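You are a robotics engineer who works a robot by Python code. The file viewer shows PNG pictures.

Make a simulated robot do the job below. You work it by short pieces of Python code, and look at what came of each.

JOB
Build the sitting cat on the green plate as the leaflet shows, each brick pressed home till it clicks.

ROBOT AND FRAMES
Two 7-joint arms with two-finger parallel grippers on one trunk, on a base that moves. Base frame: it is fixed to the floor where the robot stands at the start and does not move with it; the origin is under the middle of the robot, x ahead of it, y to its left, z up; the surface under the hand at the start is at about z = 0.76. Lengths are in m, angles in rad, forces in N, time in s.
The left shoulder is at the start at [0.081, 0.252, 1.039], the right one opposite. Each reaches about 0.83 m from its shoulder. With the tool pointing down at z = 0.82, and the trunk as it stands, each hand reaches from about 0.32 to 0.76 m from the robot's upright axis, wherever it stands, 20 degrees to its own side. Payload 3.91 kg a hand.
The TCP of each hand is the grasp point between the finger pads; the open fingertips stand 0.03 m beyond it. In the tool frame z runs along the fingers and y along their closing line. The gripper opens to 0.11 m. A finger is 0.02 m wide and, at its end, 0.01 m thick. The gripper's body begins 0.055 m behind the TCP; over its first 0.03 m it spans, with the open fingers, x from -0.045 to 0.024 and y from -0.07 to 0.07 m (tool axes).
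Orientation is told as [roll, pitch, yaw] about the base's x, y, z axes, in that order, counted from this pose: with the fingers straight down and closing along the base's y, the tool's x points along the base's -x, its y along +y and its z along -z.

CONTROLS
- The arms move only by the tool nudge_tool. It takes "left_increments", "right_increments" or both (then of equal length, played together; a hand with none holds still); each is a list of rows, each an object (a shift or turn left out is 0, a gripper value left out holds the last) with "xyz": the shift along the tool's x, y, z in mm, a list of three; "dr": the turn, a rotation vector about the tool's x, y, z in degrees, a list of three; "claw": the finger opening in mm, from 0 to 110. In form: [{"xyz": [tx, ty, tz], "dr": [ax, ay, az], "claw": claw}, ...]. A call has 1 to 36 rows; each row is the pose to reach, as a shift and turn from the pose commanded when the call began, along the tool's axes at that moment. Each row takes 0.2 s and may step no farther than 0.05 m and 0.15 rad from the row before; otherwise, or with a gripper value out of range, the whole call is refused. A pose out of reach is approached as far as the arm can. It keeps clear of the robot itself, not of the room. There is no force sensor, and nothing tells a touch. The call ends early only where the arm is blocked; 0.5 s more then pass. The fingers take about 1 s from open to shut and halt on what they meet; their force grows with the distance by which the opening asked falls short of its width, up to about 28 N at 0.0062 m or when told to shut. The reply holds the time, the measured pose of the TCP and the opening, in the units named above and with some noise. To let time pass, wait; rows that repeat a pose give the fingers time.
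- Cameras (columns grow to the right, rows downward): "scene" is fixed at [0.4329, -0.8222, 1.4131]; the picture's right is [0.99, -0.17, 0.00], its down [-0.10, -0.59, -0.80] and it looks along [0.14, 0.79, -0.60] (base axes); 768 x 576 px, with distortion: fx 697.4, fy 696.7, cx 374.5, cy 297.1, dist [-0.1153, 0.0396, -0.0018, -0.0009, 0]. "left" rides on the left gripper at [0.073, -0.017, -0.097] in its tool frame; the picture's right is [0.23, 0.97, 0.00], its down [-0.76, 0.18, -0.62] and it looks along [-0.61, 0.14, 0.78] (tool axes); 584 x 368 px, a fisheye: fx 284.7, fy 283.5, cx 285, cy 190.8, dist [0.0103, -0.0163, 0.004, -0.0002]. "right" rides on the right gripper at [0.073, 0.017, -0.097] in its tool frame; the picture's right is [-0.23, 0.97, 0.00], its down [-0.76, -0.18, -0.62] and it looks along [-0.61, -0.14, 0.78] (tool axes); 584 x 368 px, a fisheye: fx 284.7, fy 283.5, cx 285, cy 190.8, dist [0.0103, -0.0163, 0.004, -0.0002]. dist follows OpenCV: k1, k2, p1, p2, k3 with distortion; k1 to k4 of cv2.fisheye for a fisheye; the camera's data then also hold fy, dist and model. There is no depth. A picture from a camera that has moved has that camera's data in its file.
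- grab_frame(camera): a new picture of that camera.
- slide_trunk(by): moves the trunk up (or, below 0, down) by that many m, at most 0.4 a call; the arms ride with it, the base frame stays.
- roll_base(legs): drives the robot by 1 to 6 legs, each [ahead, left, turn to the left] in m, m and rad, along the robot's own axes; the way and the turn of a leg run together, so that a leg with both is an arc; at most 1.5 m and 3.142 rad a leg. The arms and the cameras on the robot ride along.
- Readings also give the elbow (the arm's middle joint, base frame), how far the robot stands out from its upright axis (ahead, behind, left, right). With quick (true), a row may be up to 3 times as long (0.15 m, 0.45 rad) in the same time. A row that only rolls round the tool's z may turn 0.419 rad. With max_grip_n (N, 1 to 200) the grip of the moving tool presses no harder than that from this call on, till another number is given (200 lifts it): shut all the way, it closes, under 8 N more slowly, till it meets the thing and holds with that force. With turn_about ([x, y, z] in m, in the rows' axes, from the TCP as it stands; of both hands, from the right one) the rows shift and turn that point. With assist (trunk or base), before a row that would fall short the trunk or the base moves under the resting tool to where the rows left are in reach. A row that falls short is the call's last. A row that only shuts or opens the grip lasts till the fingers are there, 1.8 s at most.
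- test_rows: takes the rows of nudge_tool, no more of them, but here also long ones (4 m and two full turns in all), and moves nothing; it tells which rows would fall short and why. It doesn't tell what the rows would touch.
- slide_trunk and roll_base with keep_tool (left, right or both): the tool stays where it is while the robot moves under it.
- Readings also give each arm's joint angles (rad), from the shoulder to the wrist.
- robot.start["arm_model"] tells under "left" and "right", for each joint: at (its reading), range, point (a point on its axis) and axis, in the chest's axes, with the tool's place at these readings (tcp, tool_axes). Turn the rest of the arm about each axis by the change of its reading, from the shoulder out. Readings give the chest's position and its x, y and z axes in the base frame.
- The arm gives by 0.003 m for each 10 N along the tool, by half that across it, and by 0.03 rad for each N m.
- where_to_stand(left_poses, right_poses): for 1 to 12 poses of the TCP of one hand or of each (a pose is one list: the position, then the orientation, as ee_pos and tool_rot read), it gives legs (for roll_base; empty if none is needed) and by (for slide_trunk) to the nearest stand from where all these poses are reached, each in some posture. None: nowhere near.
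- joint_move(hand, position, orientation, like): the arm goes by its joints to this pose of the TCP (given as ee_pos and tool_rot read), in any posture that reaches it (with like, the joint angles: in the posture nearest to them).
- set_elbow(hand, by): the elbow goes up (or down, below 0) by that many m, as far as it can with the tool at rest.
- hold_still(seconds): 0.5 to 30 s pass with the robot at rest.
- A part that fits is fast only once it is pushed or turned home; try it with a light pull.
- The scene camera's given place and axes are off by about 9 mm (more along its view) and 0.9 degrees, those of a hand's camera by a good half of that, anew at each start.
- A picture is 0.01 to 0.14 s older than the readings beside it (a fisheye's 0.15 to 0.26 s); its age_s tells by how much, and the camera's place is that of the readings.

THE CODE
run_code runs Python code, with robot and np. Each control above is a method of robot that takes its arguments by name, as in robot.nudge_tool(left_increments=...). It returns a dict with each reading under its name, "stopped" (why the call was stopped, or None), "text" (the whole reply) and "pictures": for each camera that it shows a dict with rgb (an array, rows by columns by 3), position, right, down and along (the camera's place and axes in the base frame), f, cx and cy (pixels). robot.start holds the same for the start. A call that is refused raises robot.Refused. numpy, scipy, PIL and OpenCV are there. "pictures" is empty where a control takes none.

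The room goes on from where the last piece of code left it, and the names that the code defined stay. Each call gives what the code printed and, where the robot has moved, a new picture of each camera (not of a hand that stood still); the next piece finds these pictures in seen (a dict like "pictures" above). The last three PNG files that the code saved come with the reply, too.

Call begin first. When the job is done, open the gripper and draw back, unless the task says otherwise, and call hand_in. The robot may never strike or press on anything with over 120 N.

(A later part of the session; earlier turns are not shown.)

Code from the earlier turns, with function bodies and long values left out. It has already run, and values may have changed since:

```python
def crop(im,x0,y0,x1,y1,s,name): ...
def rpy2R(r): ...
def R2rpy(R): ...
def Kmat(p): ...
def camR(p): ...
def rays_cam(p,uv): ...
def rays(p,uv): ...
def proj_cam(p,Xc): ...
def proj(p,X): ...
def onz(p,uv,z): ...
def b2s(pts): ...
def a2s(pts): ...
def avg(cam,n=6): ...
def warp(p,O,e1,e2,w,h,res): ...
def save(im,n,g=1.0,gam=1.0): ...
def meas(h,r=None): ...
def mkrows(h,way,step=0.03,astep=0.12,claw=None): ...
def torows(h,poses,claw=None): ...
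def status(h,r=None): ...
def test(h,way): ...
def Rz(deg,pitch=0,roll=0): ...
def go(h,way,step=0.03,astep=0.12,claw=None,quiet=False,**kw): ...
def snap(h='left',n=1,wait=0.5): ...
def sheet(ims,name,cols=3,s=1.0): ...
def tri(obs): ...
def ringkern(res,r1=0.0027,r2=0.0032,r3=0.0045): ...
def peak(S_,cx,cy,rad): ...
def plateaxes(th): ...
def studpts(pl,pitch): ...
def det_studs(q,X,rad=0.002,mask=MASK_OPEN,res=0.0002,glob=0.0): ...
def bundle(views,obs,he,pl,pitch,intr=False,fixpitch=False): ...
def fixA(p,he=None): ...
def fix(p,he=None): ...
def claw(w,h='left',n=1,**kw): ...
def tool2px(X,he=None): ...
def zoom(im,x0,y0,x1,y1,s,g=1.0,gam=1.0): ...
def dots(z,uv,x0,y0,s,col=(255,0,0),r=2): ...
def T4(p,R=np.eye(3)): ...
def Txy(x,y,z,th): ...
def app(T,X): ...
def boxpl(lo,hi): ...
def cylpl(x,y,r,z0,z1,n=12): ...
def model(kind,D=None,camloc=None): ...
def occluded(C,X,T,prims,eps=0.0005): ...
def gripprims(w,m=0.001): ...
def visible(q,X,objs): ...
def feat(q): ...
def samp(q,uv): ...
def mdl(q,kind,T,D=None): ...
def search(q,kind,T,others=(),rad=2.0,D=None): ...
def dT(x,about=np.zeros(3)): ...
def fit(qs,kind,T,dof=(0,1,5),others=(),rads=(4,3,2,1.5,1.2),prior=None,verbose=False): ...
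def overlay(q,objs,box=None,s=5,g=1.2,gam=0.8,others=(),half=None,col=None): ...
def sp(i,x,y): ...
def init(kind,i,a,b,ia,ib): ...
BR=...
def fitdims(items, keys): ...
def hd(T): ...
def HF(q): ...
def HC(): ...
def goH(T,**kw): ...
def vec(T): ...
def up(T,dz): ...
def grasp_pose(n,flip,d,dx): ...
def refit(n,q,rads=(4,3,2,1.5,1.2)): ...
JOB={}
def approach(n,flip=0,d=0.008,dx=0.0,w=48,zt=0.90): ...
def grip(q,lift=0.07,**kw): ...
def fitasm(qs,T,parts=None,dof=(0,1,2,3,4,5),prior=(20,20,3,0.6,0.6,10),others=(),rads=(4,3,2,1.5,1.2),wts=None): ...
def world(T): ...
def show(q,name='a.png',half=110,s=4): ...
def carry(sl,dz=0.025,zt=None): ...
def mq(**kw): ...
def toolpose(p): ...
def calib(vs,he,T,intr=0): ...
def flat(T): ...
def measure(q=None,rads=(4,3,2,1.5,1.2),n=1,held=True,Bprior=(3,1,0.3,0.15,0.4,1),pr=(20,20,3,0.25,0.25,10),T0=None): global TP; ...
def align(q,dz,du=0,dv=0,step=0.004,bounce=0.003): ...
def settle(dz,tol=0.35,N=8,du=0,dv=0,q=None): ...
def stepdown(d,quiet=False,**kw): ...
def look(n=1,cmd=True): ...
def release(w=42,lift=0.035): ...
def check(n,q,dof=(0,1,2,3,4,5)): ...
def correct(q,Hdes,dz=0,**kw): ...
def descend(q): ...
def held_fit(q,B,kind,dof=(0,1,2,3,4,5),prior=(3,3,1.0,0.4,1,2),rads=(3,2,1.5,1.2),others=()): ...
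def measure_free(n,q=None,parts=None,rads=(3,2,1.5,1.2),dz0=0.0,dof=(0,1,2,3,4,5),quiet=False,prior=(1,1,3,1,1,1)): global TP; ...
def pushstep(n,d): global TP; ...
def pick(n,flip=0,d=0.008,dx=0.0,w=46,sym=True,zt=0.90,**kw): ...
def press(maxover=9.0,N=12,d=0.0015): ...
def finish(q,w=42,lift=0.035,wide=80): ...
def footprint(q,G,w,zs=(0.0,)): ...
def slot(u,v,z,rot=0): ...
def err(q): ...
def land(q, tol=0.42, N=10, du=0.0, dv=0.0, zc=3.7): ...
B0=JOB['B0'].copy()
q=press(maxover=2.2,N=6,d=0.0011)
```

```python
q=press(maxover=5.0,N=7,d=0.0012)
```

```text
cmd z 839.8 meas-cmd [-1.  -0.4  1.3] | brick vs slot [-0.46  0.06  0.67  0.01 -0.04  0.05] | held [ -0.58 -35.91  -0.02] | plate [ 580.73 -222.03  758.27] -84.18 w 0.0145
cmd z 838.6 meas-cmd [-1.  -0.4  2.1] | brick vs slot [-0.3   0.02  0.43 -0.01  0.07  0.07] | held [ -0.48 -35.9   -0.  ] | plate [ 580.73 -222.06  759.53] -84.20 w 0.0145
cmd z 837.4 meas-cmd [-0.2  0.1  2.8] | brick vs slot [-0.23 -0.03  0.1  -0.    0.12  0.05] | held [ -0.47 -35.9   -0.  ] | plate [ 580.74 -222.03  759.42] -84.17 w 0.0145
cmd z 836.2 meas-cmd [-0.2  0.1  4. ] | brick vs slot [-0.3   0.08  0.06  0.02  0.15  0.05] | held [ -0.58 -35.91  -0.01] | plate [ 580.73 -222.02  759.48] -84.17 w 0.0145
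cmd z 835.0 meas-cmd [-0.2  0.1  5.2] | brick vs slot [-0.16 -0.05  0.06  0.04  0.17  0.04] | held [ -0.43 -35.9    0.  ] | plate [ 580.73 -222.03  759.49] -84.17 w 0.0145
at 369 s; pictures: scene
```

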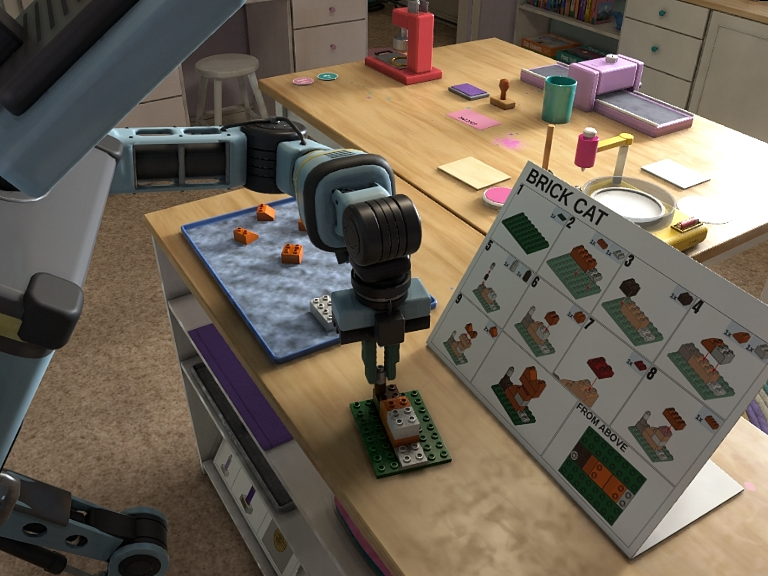

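```python
q=finish(q,w=26,wide=70); show(q,'c.png')
measure.__defaults__=(None,(4,3,2,1.5,1.2),1,True,(3,1,0.3,0.12,0.15,1),(20,20,3,0.2,0.2,10),None)
q=pick('o22',flip=-90,d=0.007,zt=0.93)
def setB():
    B0,B=JOB['B0'],JOB['B']; z=(B0[2,3]+B[2,3])/2
    JOB['B']=Txy(B[0,3]-(z-B[2,3])*0.5,B[1,3],z,np.radians(hd(B))); print('B',vec(JOB['B']))
setB()
carry(slot(4.5,2.5,2*0.0192),dz=0.018)
q=measure(); show(q)
```

```text
rw vs slot [-1.54 -0.69  3.93  0.11 -0.61  0.  ] 0.305 93 plate [ 580.65 -222.25  759.84] -84.3 0.415 hand [ 0.18 -0.56 69.76] read-cmd z 0.9
left t 377.3 pos [0.4851 0.2078 0.8284] rot [ 0.003  0.002 -0.281] w 0.046 err mm [ 0.1 -0.9 -0.1] deg [ 0.2   0.06 -0.  ] stop None
o22 {'n': 197, 'w': np.float64(157.6), 'rms': np.float64(0.379), 'x': array([-0.32, -0.69,  0.1 ])}
hand vs grasp [-0.69  0.32 28.    0.    0.   -0.06]
o22 {'n': 201, 'w': np.float64(157.2), 'rms': np.float64(0.404), 'x': array([0.35, 0.58, 0.01])}
free-height fit z 763.32 read-cmd [ 0.  -1.4 -0.1]
o22 {'n': 201, 'w': np.float64(152.2), 'rms': np.float64(0.395), 'x': array([ 0.6 , -0.17,  0.25])}
hand vs grasp [-0.17 -0.6   0.    0.    0.   -0.14] read-cmd [-0.4 -1.   0.4]
before [  0.17   0.6  -37.     0.     0.     0.14]
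width 0.0305
shut [  0.24   0.13 -37.13  -0.28   0.16   0.04] {'n': 169.0, 'w': 126.7, 'rms': 0.4}
left t 384.3 pos [0.4846 0.2081 0.8777] rot [ 0.001  0.002 -0.281] w 0.0305 err mm [-0.5 -0.6  1.2] deg [ 0.09  0.09 -0.06] stop None
lifted [  0.54   0.25 -37.43  -0.26  -0.22  -0.3 ] {'n': 169.0, 'w': 132.2, 'rms': 0.439} 0.0305
B [  0.44   0.25 -37.21   0.     0.    -0.3 ]
left t 389.9 pos [ 0.5812 -0.2377  0.8594] rot [-0.001 -0.007 -1.468] w 0.0305 err mm [-0.7  0.1 -0.9] deg [-0.4   0.02  0.19] stop None
plate [ 581.84 -221.15  760.2 ] hd -84.47 tilt [0.55 0.48] rms 0.41 n 984 | held [  0.14   0.39 -37.12  -0.01   0.    -0.09] 0.50
   brick vs slot [ 0.16 -0.5  18.24 -0.55 -0.48  0.08]
at 390 s; pictures: scene, left, c.png, b.png, a.png
```

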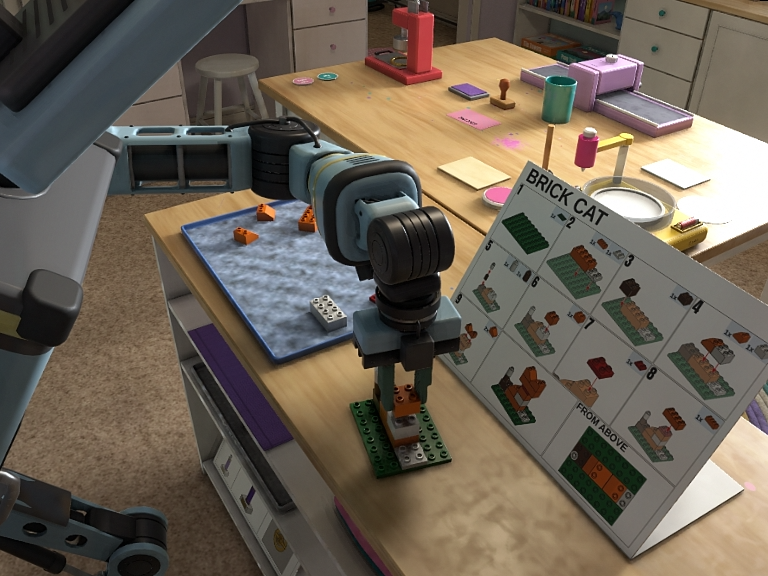

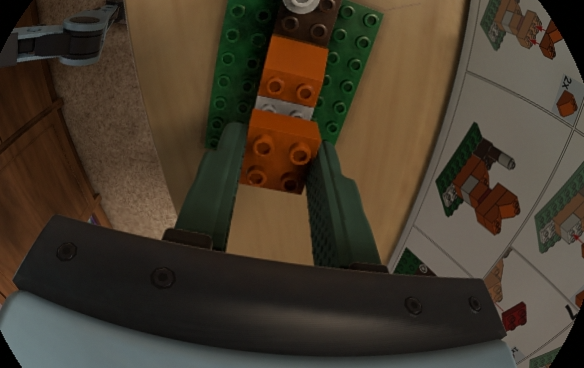

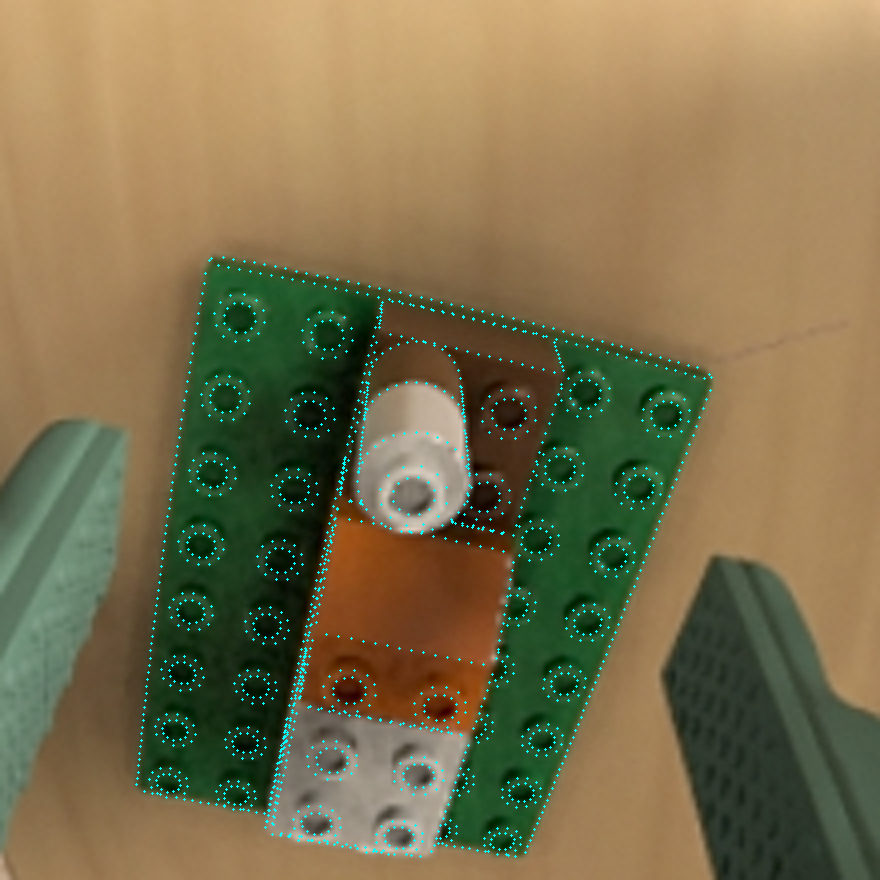

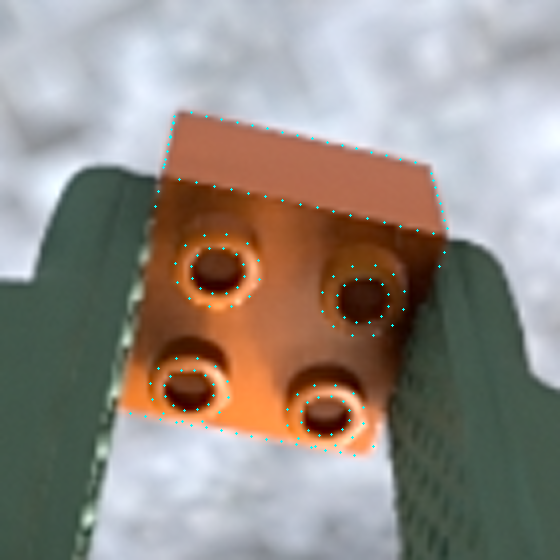

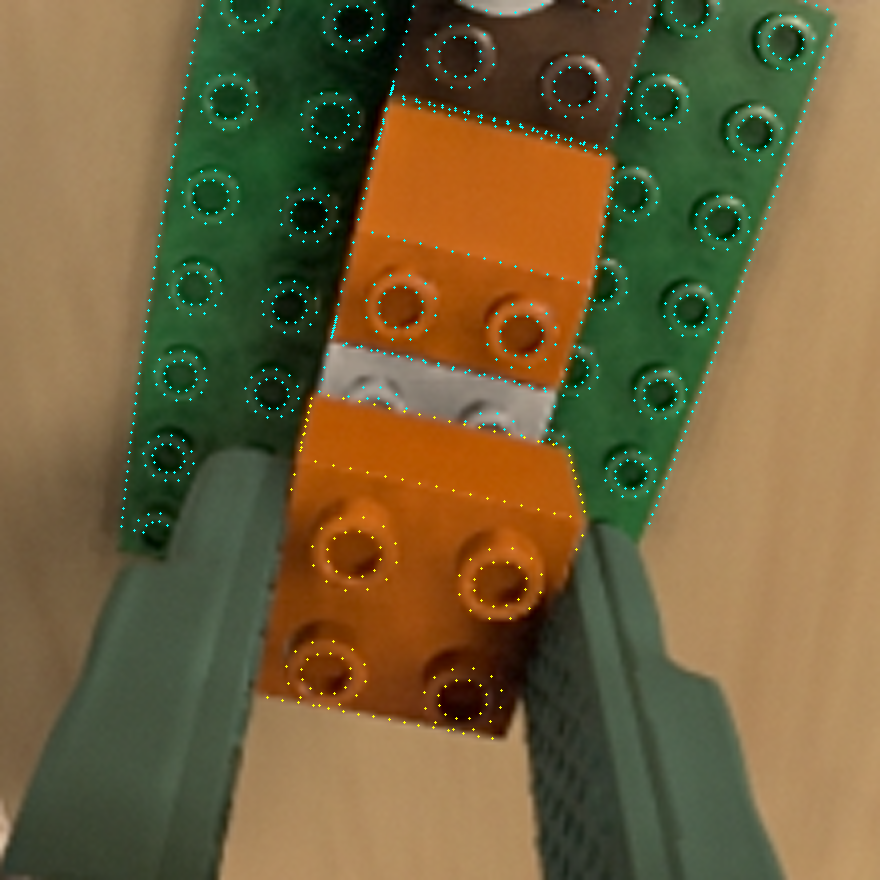

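```python
q=mq(); align(q,0.007,step=0.004); q=mq(); print(vec(q['e']),vec(q['B']))
q=land(q,tol=0.42,zc=3.9)
q=press(maxover=8.0)
```

```text
[-0.08  0.72  7.03 -0.4  -0.3  -0.27] [  0.21   0.41 -37.26   0.01  -0.01  -0.5 ]
  land [-0.08  0.72  7.03] -0.27 over 0.2
  land [-0.05 -0.21  4.08] -0.15 over 0.3
cmd z 843.9 meas-cmd [-0.9 -1.2 -0.3] | brick vs slot [ 0.27 -0.06  2.82 -0.35 -0.11 -0.15] | held [  0.2  -37.15  -0.  ] | plate [ 580.91 -221.48  759.06] -84.19 w 0.0305
cmd z 842.4 meas-cmd [-0.9 -1.2  1. ] | brick vs slot [ 0.45 -0.09  2.42 -0.22  0.16 -0.08] | held [  0.15 -37.13  -0.01] | plate [ 580.84 -221.49  757.9 ] -84.27 w 0.0305
cmd z 840.9 meas-cmd [-1.2 -1.2  2.3] | brick vs slot [ 0.08 -0.03  2.61 -0.24 -0.3  -0.05] | held [  0.04 -36.97  -0.01] | plate [ 580.76 -221.37  758.8 ] -84.22 w 0.0305
cmd z 839.4 meas-cmd [0.2 0.3 5.2] | brick vs slot [ 0.32 -0.03  2.13 -0.27 -0.09 -0.11] | held [  0.14 -37.11  -0.  ] | plate [ 580.79 -221.41  760.49] -84.25 w 0.0305
cmd z 837.9 meas-cmd [ 0.4 -0.6  3.8] | brick vs slot [ 0.15 -0.01  0.03 -0.35 -0.14 -0.1 ] | held [  0.06 -37.02  -0.01] | plate [ 580.82 -221.45  759.79] -84.23 w 0.0305
cmd z 836.4 meas-cmd [ 0.3 -0.6  4.8] | brick vs slot [ 0.07  0.03 -0.56 -0.33 -0.34 -0.12] | held [  0.06 -37.    -0.  ] | plate [ 580.76 -221.38  759.96] -84.21 w 0.0305
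cmd z 834.9 meas-cmd [ 0.3 -0.6  6.3] | brick vs slot [ 0.08 -0.   -0.58 -0.33 -0.32 -0.14] | held [  0.06 -37.03   0.  ] | plate [ 580.77 -221.37  759.95] -84.22 w 0.0305
cmd z 833.4 meas-cmd [ 0.3 -0.7  7.8] | brick vs slot [-0.23 -0.07 -0.21 -0.3  -0.3   0.  ] | held [ -0.23 -36.66   0.02] | plate [ 580.76 -221.4   759.94] -84.22 w 0.0305
cmd z 831.9 meas-cmd [ 0.3 -0.7  9.3] | brick vs slot [-0.22 -0.1  -0.16 -0.3  -0.29 -0.02] | held [ -0.24 -36.6    0.03] | plate [ 580.75 -221.39  759.95] -84.22 w 0.0305
at 402 s; pictures: scene, left
```

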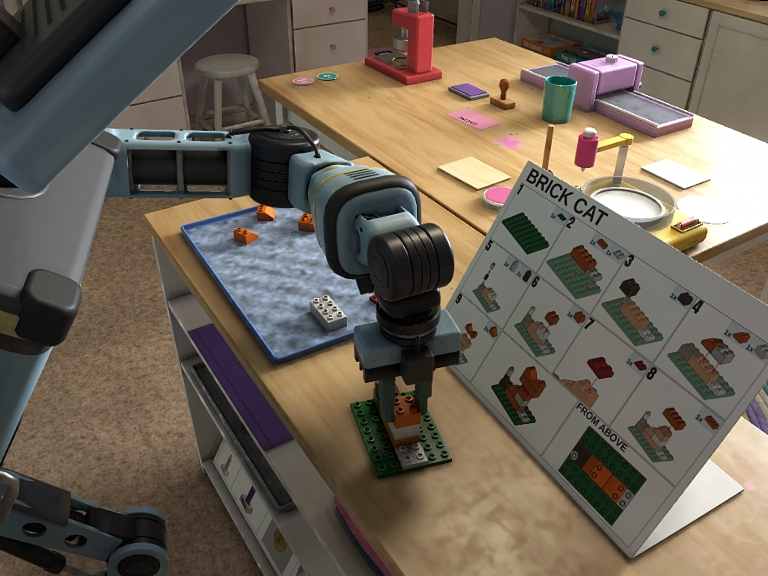

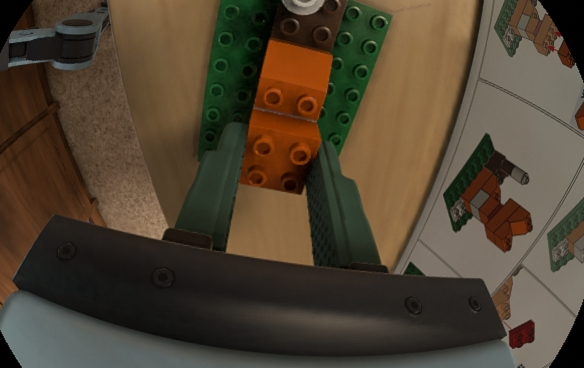

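```python
q=finish(q)
q=pick('red',flip=180,d=0.0018,zt=0.93)
setB()
carry(slot(4.5,2.5,3*0.0192),dz=0.016)
q=measure(); show(q)
```

```text
o22 vs slot [-1.14 -0.31  0.6  -0.5   1.32  0.15] 0.338 216 plate [ 581.11 -221.43  759.5 ] -84.25 0.432 hand [-0.33 -0.45 71.07] read-cmd z 0.6
left t 410.1 pos [0.6158 0.0584 0.8218] rot [-0.002  0.    -0.992] w 0.0454 err mm [ 0.5 -0.9 -1.5] deg [-0.06  0.1  -0.05] stop None
red {'n': 198, 'w': np.float64(152.1), 'rms': np.float64(0.412), 'x': array([ 0.02, -1.43,  0.83])}
hand vs grasp [ 0.01 -1.43 28.    0.    0.   -0.47]
red {'n': 198, 'w': np.float64(141.8), 'rms': np.float64(0.428), 'x': array([ 0.21,  0.22, -0.1 ])}
free-height fit z 763.43 read-cmd [ 0.8  0.2 -1.3]
red {'n': 198, 'w': np.float64(142.4), 'rms': np.float64(0.445), 'x': array([-0.06,  0.03, -0.33])}
hand vs grasp [-0.06  0.03  0.    0.    0.    0.19] read-cmd [ 0.4 -0.1 -0.3]
before [  0.06  -0.03 -31.8    0.     0.    -0.19]
width 0.0308
shut [ -0.38   0.4  -31.52   0.07   0.73   0.22] {'n': 154.0, 'w': 109.8, 'rms': 0.413}
left t 416.7 pos [0.6165 0.06   0.8701] rot [ 0.     0.    -0.983] w 0.0308 err mm [ 0.3 -0.2 -1.2] deg [0.   0.   0.05] stop None
lifted [ -0.21   0.44 -31.75   0.14   0.86   0.19] {'n': 154.0, 'w': 109.2, 'rms': 0.391} 0.0308
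B [ -0.2    0.44 -31.78   0.     0.     0.19]
left t 421.0 pos [ 0.583  -0.2388  0.8727] rot [ 0.004 -0.003 -1.467] w 0.0308 err mm [ 0.7 -1.2  0.6] deg [-0.15 -0.25  0.2 ] stop None
plate [ 580.77 -221.19  759.68] hd -84.32 tilt [0.25 0.5 ] rms 0.43 n 1043 | held [ -0.05   0.43 -31.92   0.01   0.04   0.18] 0.47
   brick vs slot [-0.29  0.67 16.51 -0.25 -0.46  0.25]
at 422 s; pictures: scene, left, b.png, a.png
```

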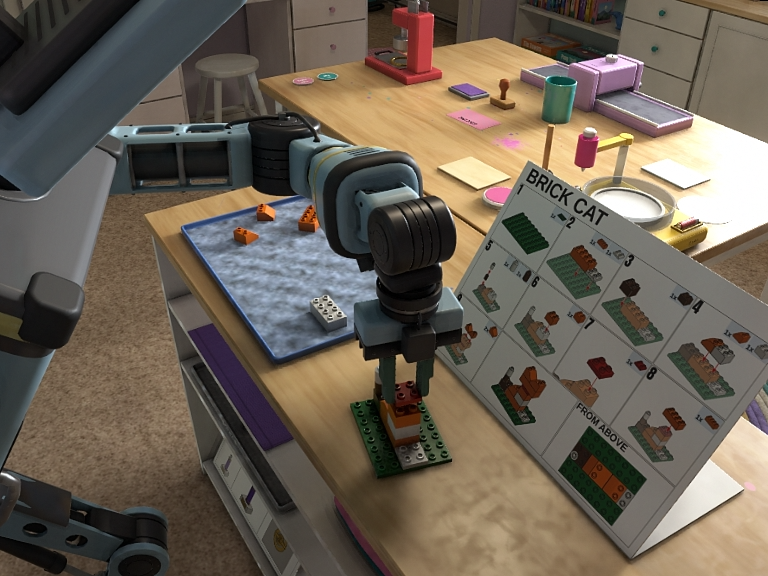

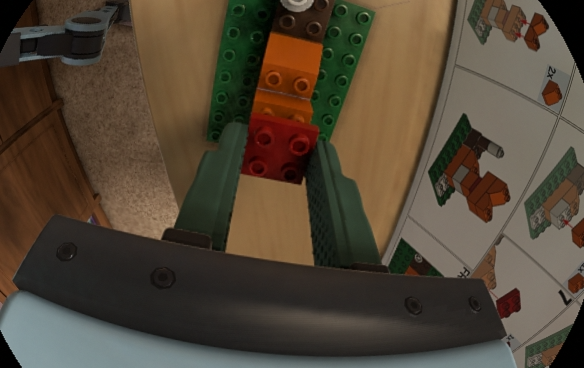

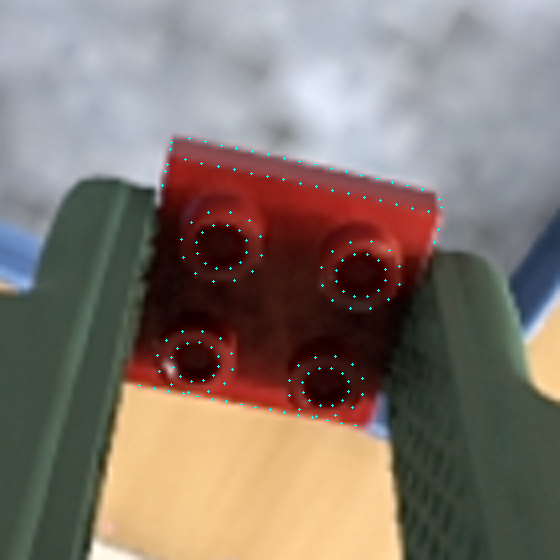

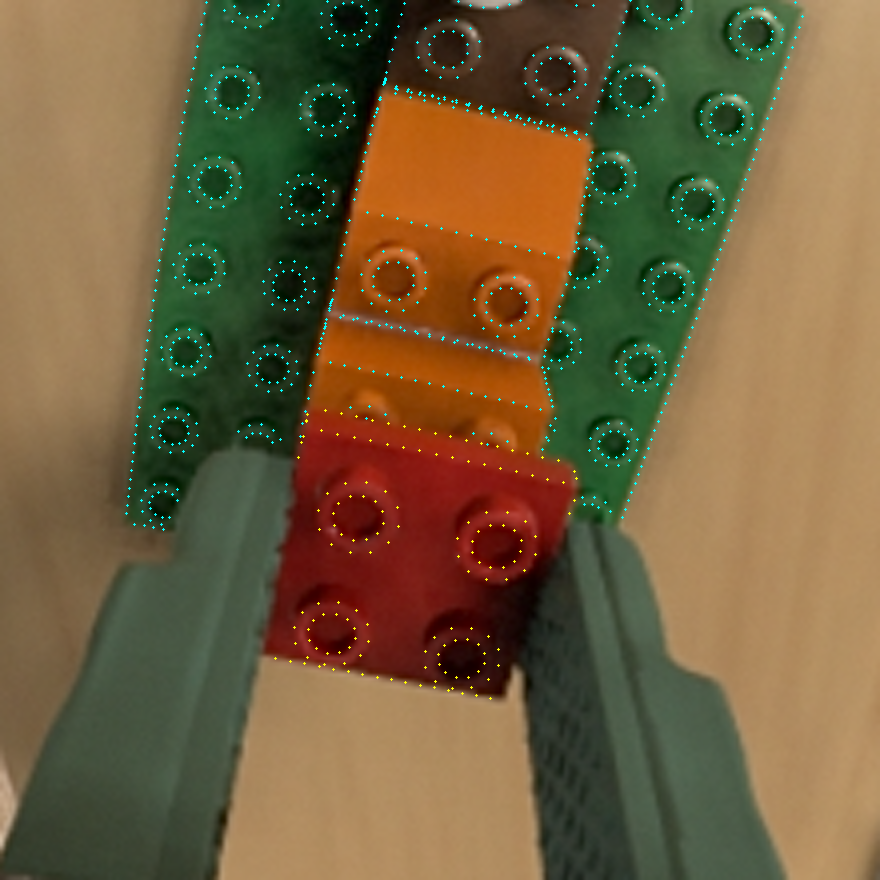

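```python
q=mq(); align(q,0.007,step=0.004); q=mq(); print(vec(q['e']),vec(q['B']))
q=land(q,tol=0.42,zc=3.7)
q=press(maxover=8.0)
```

```text
[ 0.09 -0.17  6.52 -0.16  0.17 -0.27] [ -0.21   0.37 -31.69   0.01   0.05   0.09]
  land [ 0.09 -0.17  6.52] -0.27 over 0.9
  land [0.19 0.09 3.1 ] -0.15 over -0.1
cmd z 857.7 meas-cmd [ 0.1 -0.2  1.1] | brick vs slot [ 0.27  0.06  2.75 -0.23 -0.31  0.02] | held [ -0.17 -31.77   0.04] | plate [ 580.92 -220.97  759.2 ] -84.17 w 0.0308
cmd z 856.2 meas-cmd [ 0.1 -0.2  2.4] | brick vs slot [ 0.28  0.09  2.5  -0.19 -0.34 -0.  ] | held [ -0.17 -31.76   0.04] | plate [ 580.88 -220.95  760.35] -84.17 w 0.0308
cmd z 854.7 meas-cmd [-0.5 -1.1  3.7] | brick vs slot [ 0.28  0.09  2.34 -0.14 -0.38 -0.01] | held [ -0.16 -31.76   0.03] | plate [ 580.84 -220.93  760.31] -84.16 w 0.0308
cmd z 853.2 meas-cmd [-0.5 -1.1  4.9] | brick vs slot [ 0.3   0.08  2.02 -0.09 -0.44 -0.03] | held [ -0.14 -31.8    0.03] | plate [ 580.77 -220.86  760.32] -84.16 w 0.0308
cmd z 851.7 meas-cmd [-1.3 -1.   4.4] | brick vs slot [-0.51 -0.02  1.25 -0.12  0.78  0.02] | held [ -0.97 -30.65   1.16] | plate [ 580.78 -220.95  760.2 ] -84.15 w 0.0308
cmd z 850.2 meas-cmd [-0.7  0.8  5.9] | brick vs slot [ 0.31  0.15 -0.49 -0.11 -0.38  0.05] | held [ -0.12 -31.8    0.06] | plate [ 580.76 -220.92  760.82] -84.16 w 0.0308
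cmd z 848.7 meas-cmd [-0.7  0.8  7.4] | brick vs slot [ 0.42  0.11 -0.65 -0.14 -0.34 -0.06] | held [ -0.03 -31.93   0.06] | plate [ 580.8  -220.96  760.83] -84.16 w 0.0308
cmd z 847.2 meas-cmd [-0.7  0.7  8.8] | brick vs slot [ 0.29  0.11 -0.55 -0.14 -0.33  0.02] | held [ -0.12 -31.79   0.04] | plate [ 580.85 -221.02  760.76] -84.16 w 0.0308
at 433 s; pictures: scene, left
```

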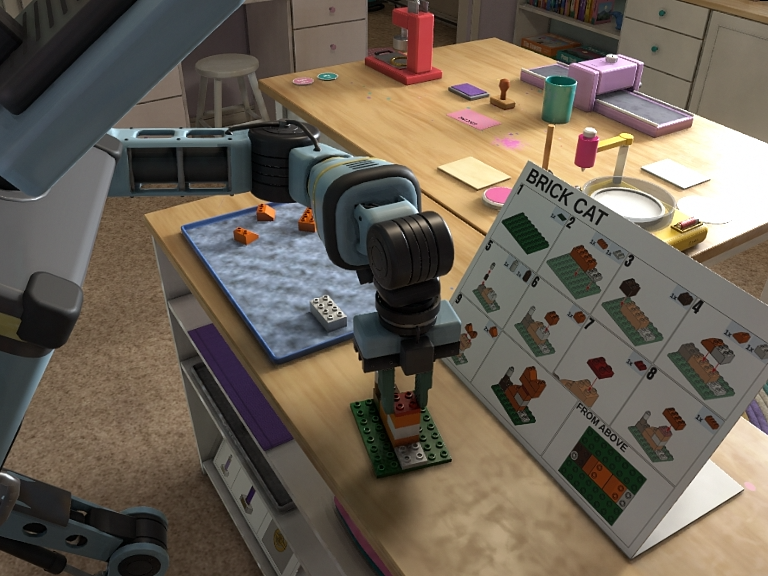

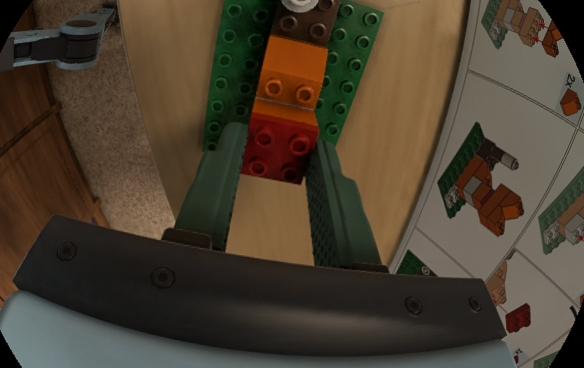

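```python
q=finish(q)
q=pick('ob',flip=180,d=0.007,zt=0.94)
setB()
ZH=3*0.0192+0.0062
carry(slot(4.5,2.5,ZH),dz=0.02)
q=measure(); show(q)
```

```text
red vs slot [-1.41 -0.09  1.91 -0.12  1.49  0.23] 0.417 198 plate [ 580.75 -220.78  759.91] -84.65 0.423 hand [ 0.26  0.4  66.29] read-cmd z 1.1
left t 442.0 pos [0.5322 0.3272 0.8266] rot [ 0.    -0.001 -1.974] w 0.0462 err mm [ 0.5  0.5 -1.9] deg [-0.05  0.02 -0.04] stop None
ob {'n': 329, 'w': np.float64(256.1), 'rms': np.float64(0.427), 'x': array([ 0.57, -0.09, -0.33])}
hand vs grasp [ 0.57 -0.08 28.    0.    0.    0.19]
ob {'n': 328, 'w': np.float64(250.3), 'rms': np.float64(0.362), 'x': array([ 0.02, -0.23, -0.17])}
free-height fit z 763.83 read-cmd [-0.8 -0.4 -1.7]
ob {'n': 325, 'w': np.float64(247.0), 'rms': np.float64(0.383), 'x': array([-0.15, -0.19, -0.1 ])}
hand vs grasp [-0.15 -0.19  0.    0.    0.    0.06] read-cmd [-0.4 -1.3  0.2]
before [  0.15   0.19 -37.     0.     0.    -0.06]
width 0.0302
shut [  0.08  -0.05 -36.95  -0.57   0.14  -0.3 ] {'n': 294.0, 'w': 210.4, 'rms': 0.405}
left t 448.5 pos [0.5323 0.3269 0.8767] rot [ 0.    -0.001 -1.974] w 0.0302 err mm [ 0.  -0.2  0.2] deg [-0.05  0.02  0.24] stop None
lifted [  0.31   0.17 -37.31  -0.18   0.17  -0.29] {'n': 294.0, 'w': 216.9, 'rms': 0.46} 0.0302
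B [  0.23   0.17 -37.15   0.     0.    -0.29]
left t 454.5 pos [ 0.5817 -0.2384  0.8879] rot [ 0.004 -0.003 -1.477] w 0.0302 err mm [-0.4 -1.9  0.2] deg [-0.15 -0.24  0.02] stop None
plate [ 580.67 -220.54  759.81] hd -84.37 tilt [0.31 0.28] rms 0.41 n 958 | held [  0.14   0.17 -36.96  -0.02   0.07  -0.16] 0.41
   brick vs slot [-0.3   0.47 20.67 -0.33 -0.22 -0.43]
at 455 s; pictures: scene, left, b.png, a.png
```

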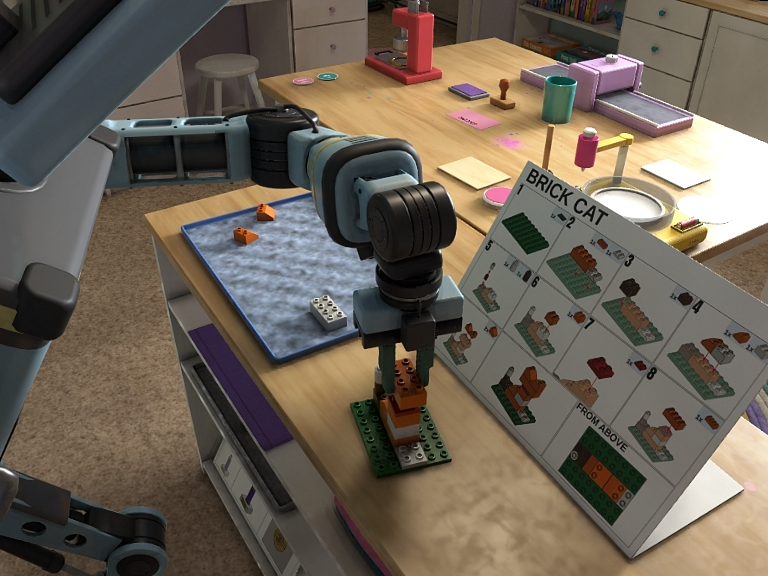

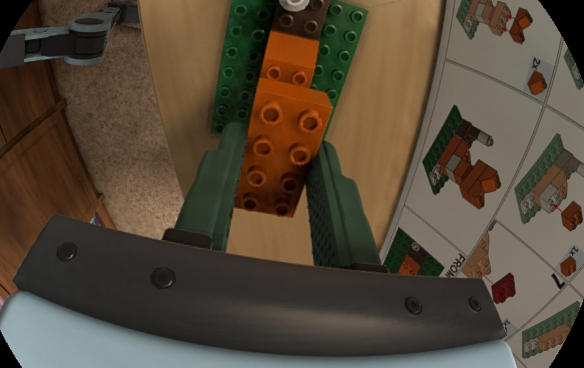

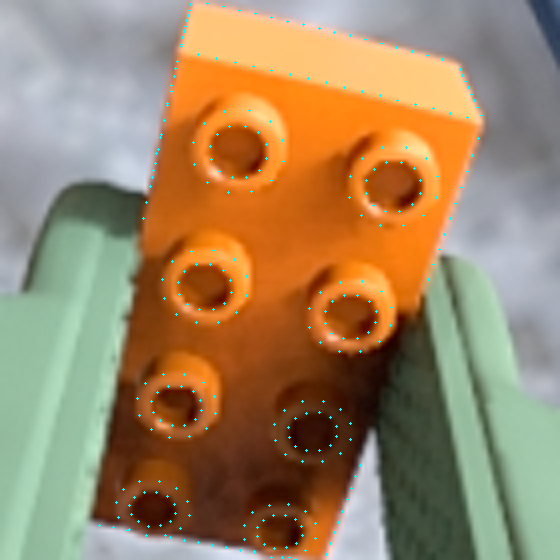

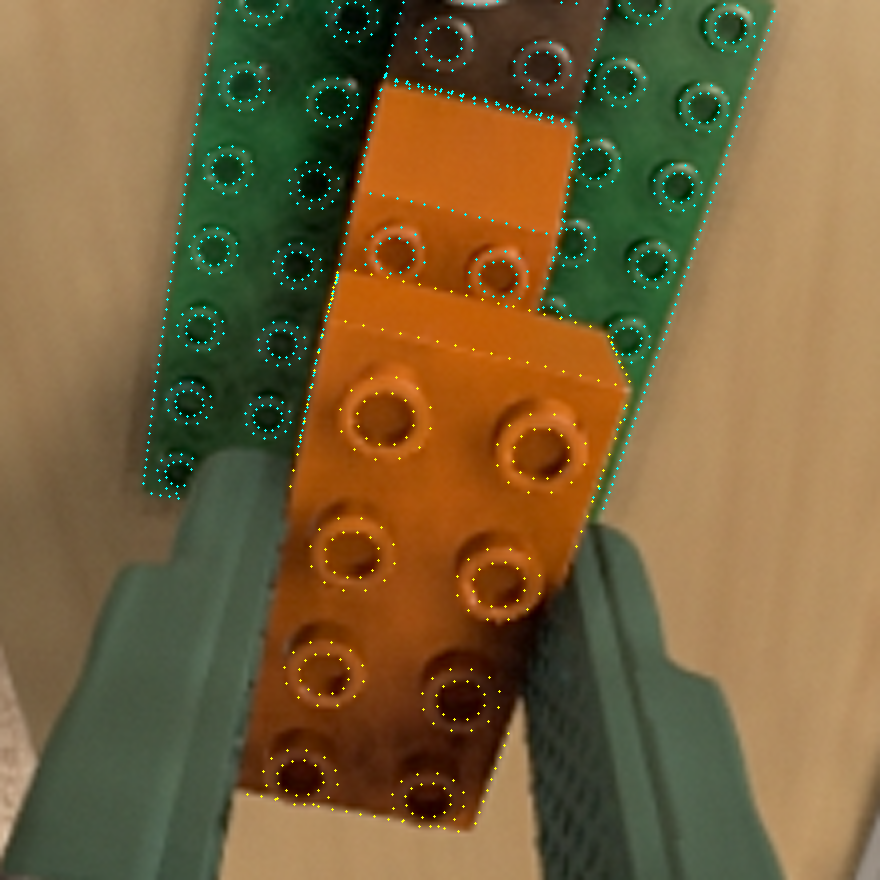

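```python
q=mq(); align(q,0.007,step=0.004); q=mq(); print(vec(q['e']),vec(q['B']))
q=land(q,tol=0.42,zc=3.7)
q=press(maxover=6.0)
```

```text
[-0.34 -0.54  6.79 -0.4  -0.24 -0.1 ] [  0.17   0.2  -36.99  -0.01   0.06  -0.19]
  land [-0.34 -0.54  6.79] -0.1 over 0.6
  land [0.   0.55 4.15] -0.04 over 0.9
  land [ 0.   -0.4   3.76] -0.09 over 1.5
cmd z 868.6 meas-cmd [-1.4 -0.6  2.6] | brick vs slot [ 0.02 -0.32  3.33 -0.37 -0.26 -0.05] | held [  0.15 -36.95   0.03] | plate [ 581.33 -220.86  760.71] -84.29 w 0.0302
cmd z 867.1 meas-cmd [-1.4 -0.6  4. ] | brick vs slot [ 0.03 -0.32  3.15 -0.31 -0.29 -0.07] | held [  0.17 -36.99   0.05] | plate [ 581.25 -220.83  760.75] -84.28 w 0.0302
cmd z 865.6 meas-cmd [-0.3 -0.2  3.9] | brick vs slot [-0.04 -0.32  2.98 -0.29 -0.36 -0.07] | held [  0.15 -36.99   0.05] | plate [ 581.22 -220.8   759.35] -84.26 w 0.0302
cmd z 864.1 meas-cmd [-0.3 -0.2  5. ] | brick vs slot [-0.05 -0.32  2.64 -0.18 -0.39 -0.06] | held [  0.14 -36.95   0.06] | plate [ 581.06 -220.76  759.34] -84.26 w 0.0302
cmd z 862.6 meas-cmd [-0.1 -0.5  5.3] | brick vs slot [-0.03 -0.3   0.41 -0.24 -0.37 -0.08] | held [  0.15 -36.94   0.05] | plate [ 581.12 -220.79  760.37] -84.27 w 0.0302
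cmd z 861.1 meas-cmd [-0.1 -0.5  6.4] | brick vs slot [-0.05 -0.34  0.06 -0.18 -0.38 -0.01] | held [  0.15 -36.96   0.04] | plate [ 581.11 -220.83  760.3 ] -84.31 w 0.0302
at 466 s; pictures: scene, left
```

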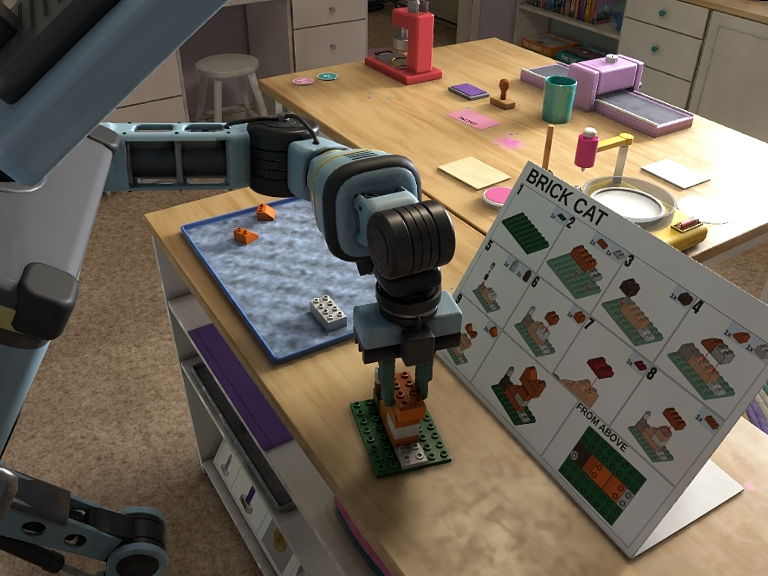

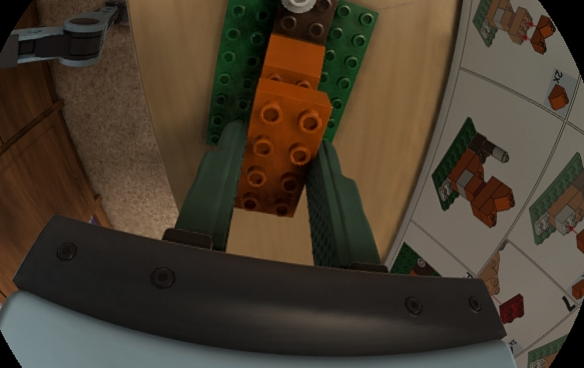

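```python
q=press(maxover=8.0,N=2)
q=finish(q); show(q,'c.png')
q=approach('s3',flip=180,d=0.007,dx=-0.001,w=38,zt=0.95)
save(footprint(q,grasp_pose('s3',180,0.007,-0.001),0.038,(0,0.005)),'a.png')
```

```text
cmd z 859.6 meas-cmd [-0.1 -0.5  7.9] | brick vs slot [-0.04 -0.37  0.04 -0.17 -0.38 -0.06] | held [  0.18 -36.99   0.05] | plate [ 581.1  -220.82  760.3 ] -84.30 w 0.0302
cmd z 858.1 meas-cmd [-0.1 -0.5  9.4] | brick vs slot [-0.02 -0.39  0.02 -0.14 -0.36 -0.07] | held [  0.18 -36.99   0.08] | plate [ 581.09 -220.8   760.31] -84.28 w 0.0302
ob vs slot [-0.28 -0.48  0.11 -0.64 -0.16  0.08] 0.395 360 plate [ 581.43 -220.5   760.17] -84.3 0.388 hand [-0.51 -0.55 71.36] read-cmd z -0.2
left t 477.6 pos [0.4477 0.3647 0.8284] rot [ 0.002  0.007 -0.163] w 0.0379 err mm [-2.3 -1.4 -0.1] deg [0.18 0.38 0.09] stop None
s3 {'n': 174, 'w': np.float64(125.5), 'rms': np.float64(0.361), 'x': array([-1.45, -1.37,  0.43])}
hand vs grasp [-1.46 -1.37 28.    0.    0.   -0.25]
at 478 s; pictures: scene, left, c.png, a.png
```

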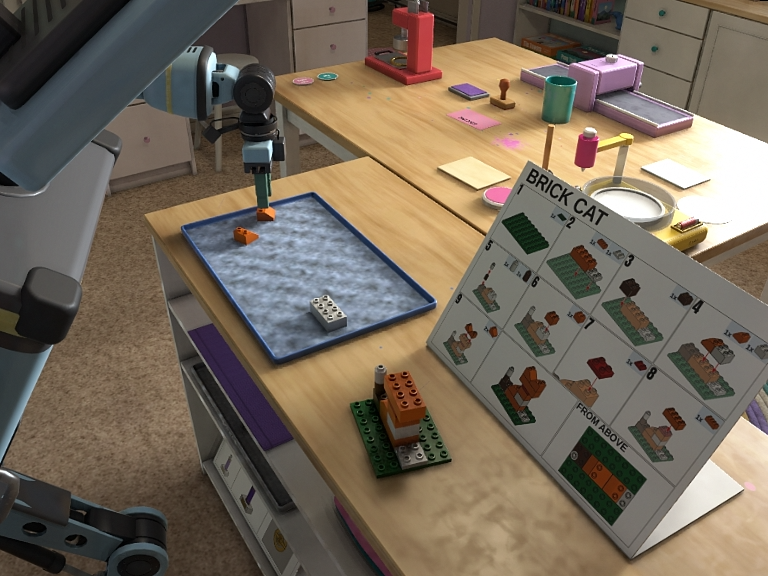

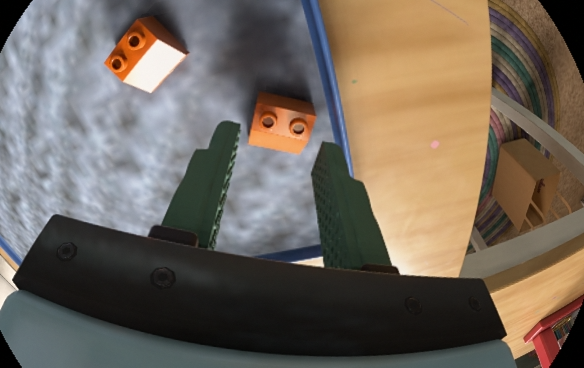

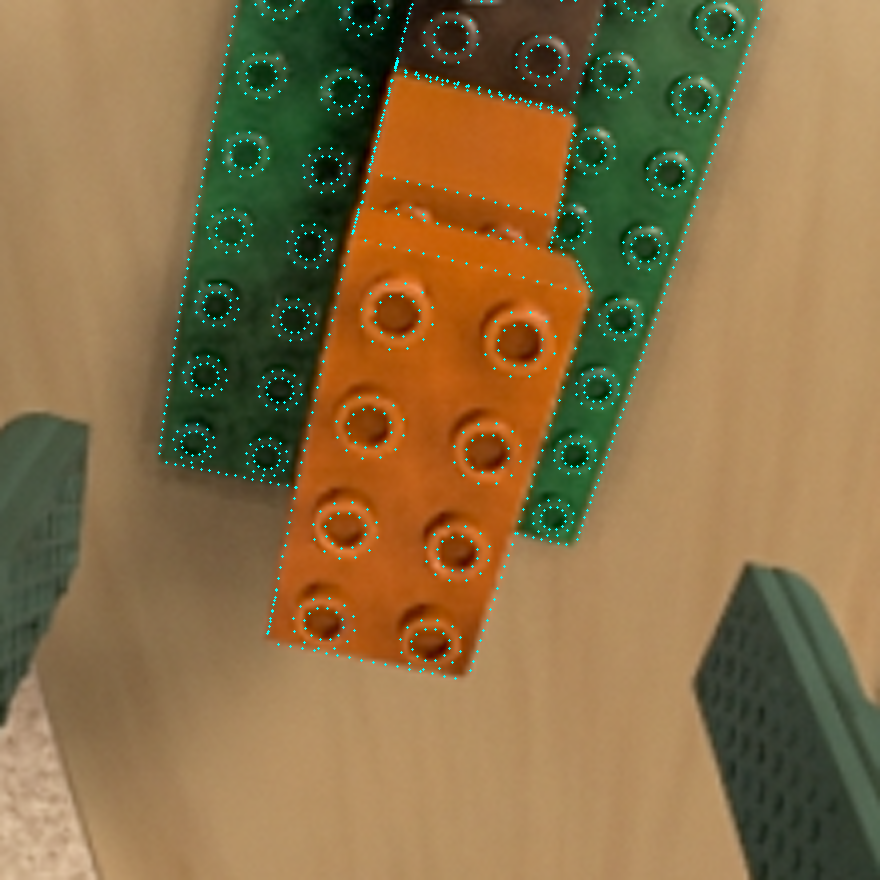

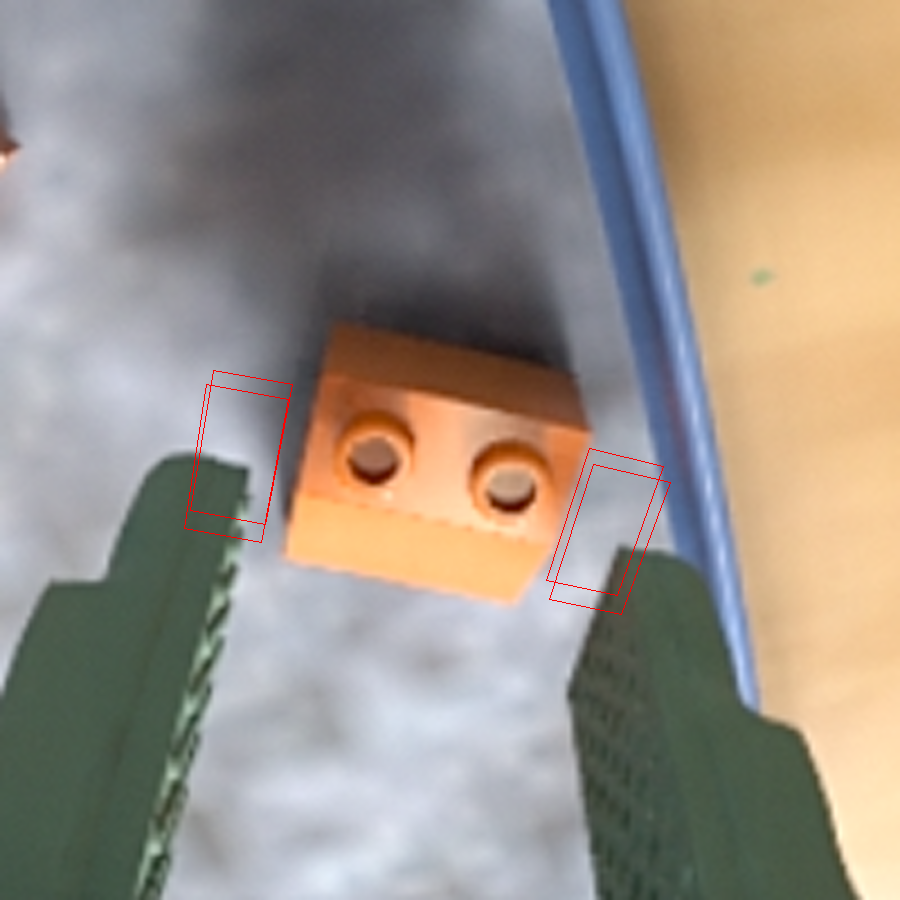

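```python
q=descend(q); q=grip(q); assert q['w']>0.028
BR.pop('s3'); setB()
ZE=ZH+0.0192
carry(slot(3.5,2.5,ZE,rot=0),dz=0.018)
JOB['slot']=slot(3.5,2.5,ZE,rot=180)
q=measure(); show(q)
```

```text
s3 {'n': 161, 'w': np.float64(118.1), 'rms': np.float64(0.329), 'x': array([1.17, 0.41, 0.18])}
free-height fit z 763.46 read-cmd [-0.7 -0.8 -1. ]
s3 {'n': 161, 'w': np.float64(119.8), 'rms': np.float64(0.39), 'x': array([-0.25,  0.44,  0.66])}
hand vs grasp [-0.24  0.44  0.    0.    0.   -0.38] read-cmd [-0.3 -0.4 -0.3]
before [  -0.75   -0.44  -37.     -0.     -0.   -179.62]
width 0.0303
shut [ -0.3    0.15 -37.69  -0.33   0.1  180.  ] {'n': 128.0, 'w': 89.1, 'rms': 0.367}
left t 484.1 pos [0.4503 0.3652 0.8781] rot [ 0.002  0.005 -0.163] w 0.0303 err mm [-0.1 -1.8  1.6] deg [ 0.16  0.26 -0.26] stop None
lifted [  0.2    0.34 -38.42  -0.8   -0.05 179.76] {'n': 128.0, 'w': 89.9, 'rms': 0.381} 0.0303
B [ -0.15   0.34 -37.71   0.     0.   179.76]
left t 490.5 pos [ 0.5803 -0.2217  0.9057] rot [-0.002  0.001 -1.471] w 0.0303 err mm [-0.8 -1.   0.3] deg [0.05 0.12 0.02] stop None
plate [ 581.59 -220.7   759.64] hd -84.53 tilt [0.48 0.02] rms 0.41 n 1309 | held [ -0.7    0.13 -36.98  -0.54   0.02 179.89] 0.50
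   brick vs slot [ 0.79 -0.55 19.28  0.49  0.36  0.12]
at 491 s; pictures: scene, left, a.png
```

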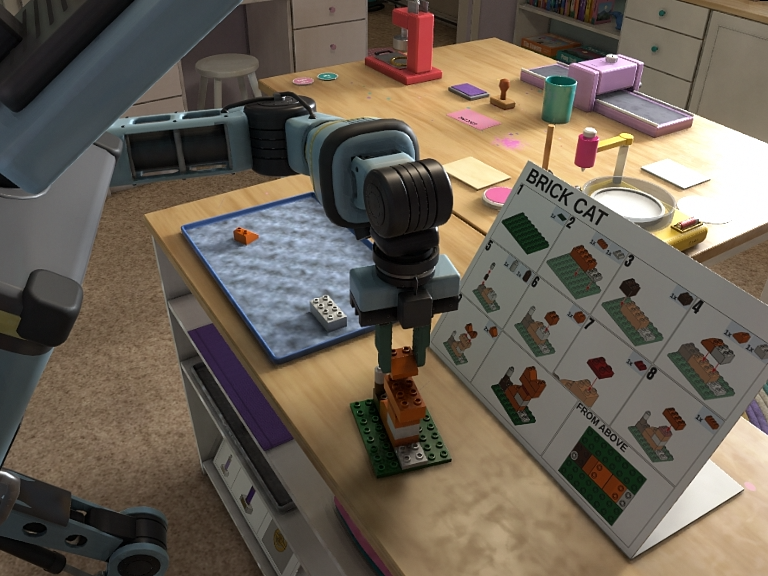

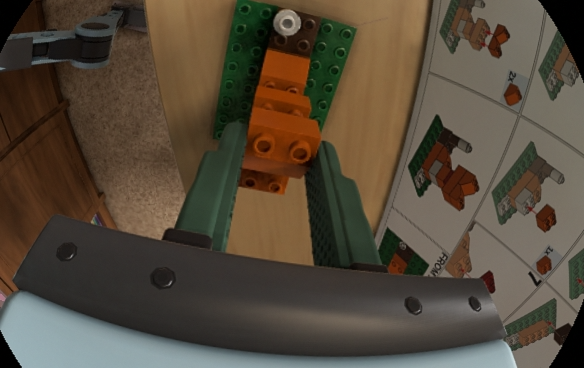

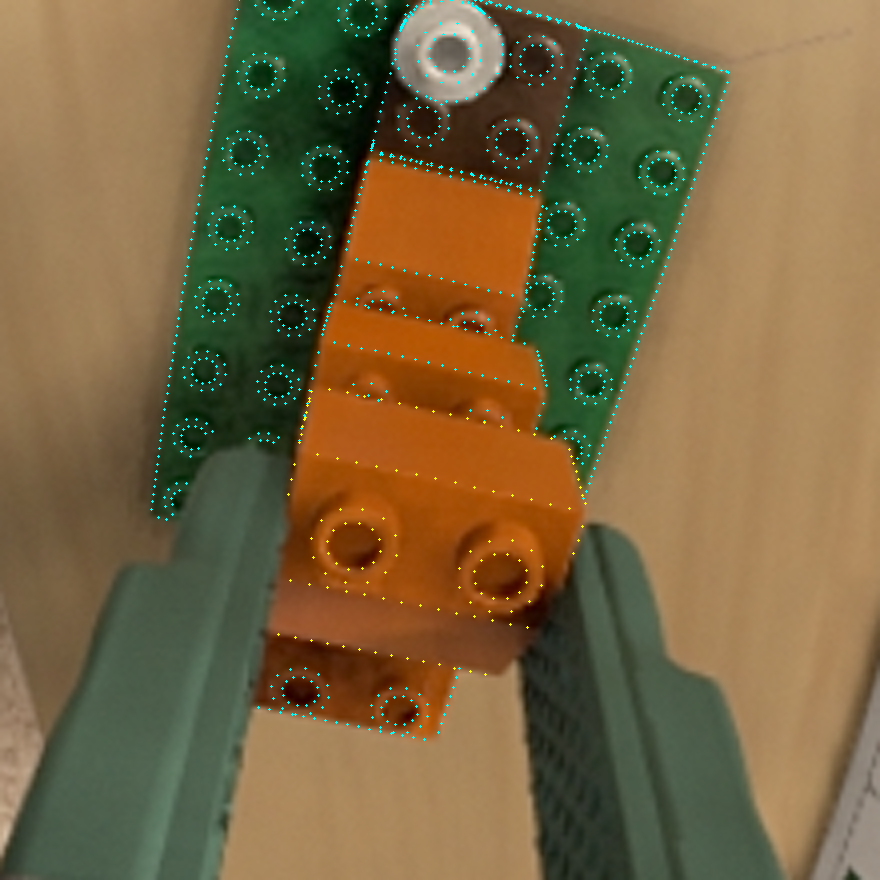

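```python
JOB['B']=Txy(-0.0005,0.0002,-0.0373,np.radians(179.9))
measure.__defaults__=(None,(4,3,2,1.5,1.2),1,True,(1,0.5,0.1,0.1,0.15,1),(20,20,3,0.2,0.2,10),None)
q=mq(); align(q,0.007,step=0.004); q=mq(); print(vec(q['e']),vec(q['B']))
q=land(q,tol=0.42,zc=3.7)
q=press(maxover=2.0,N=3,d=0.0012); print(err(q))
```

```text
[ 0.7  -0.51  6.9   0.5   0.81  0.12] [ -0.52   0.28 -37.25  -1.04   0.   179.91]
  land [-0.7   0.51  6.9 ] 0.12 over 0.4
  land [ 0.21 -0.06  3.68] -0.02 over -1.3
cmd z 888.5 meas-cmd [ 0.  -0.3 -0.3] | brick vs slot [-0.21  0.05  3.39  0.49  0.92  0.06] | held [ -0.48 -37.24   0.  ] | plate [ 581.27 -220.93  758.41] -84.63 w 0.0303
cmd z 887.3 meas-cmd [-0.5 -0.3  0.6] | brick vs slot [-0.23  0.05  3.21  0.41  0.85  0.09] | held [ -0.48 -37.26   0.01] | plate [ 581.16 -220.95  757.37] -84.64 w 0.0303
cmd z 886.1 meas-cmd [-1.  -0.1  4.1] | brick vs slot [-0.66 -0.15  3.41  0.52  0.34  0.05] | held [ -0.5  -37.26   0.  ] | plate [ 581.14 -221.2   760.03] -84.70 w 0.0303
(array([0.6633, 0.1496, 3.4085]), np.float64(0.05))
at 497 s; pictures: scene, left
```

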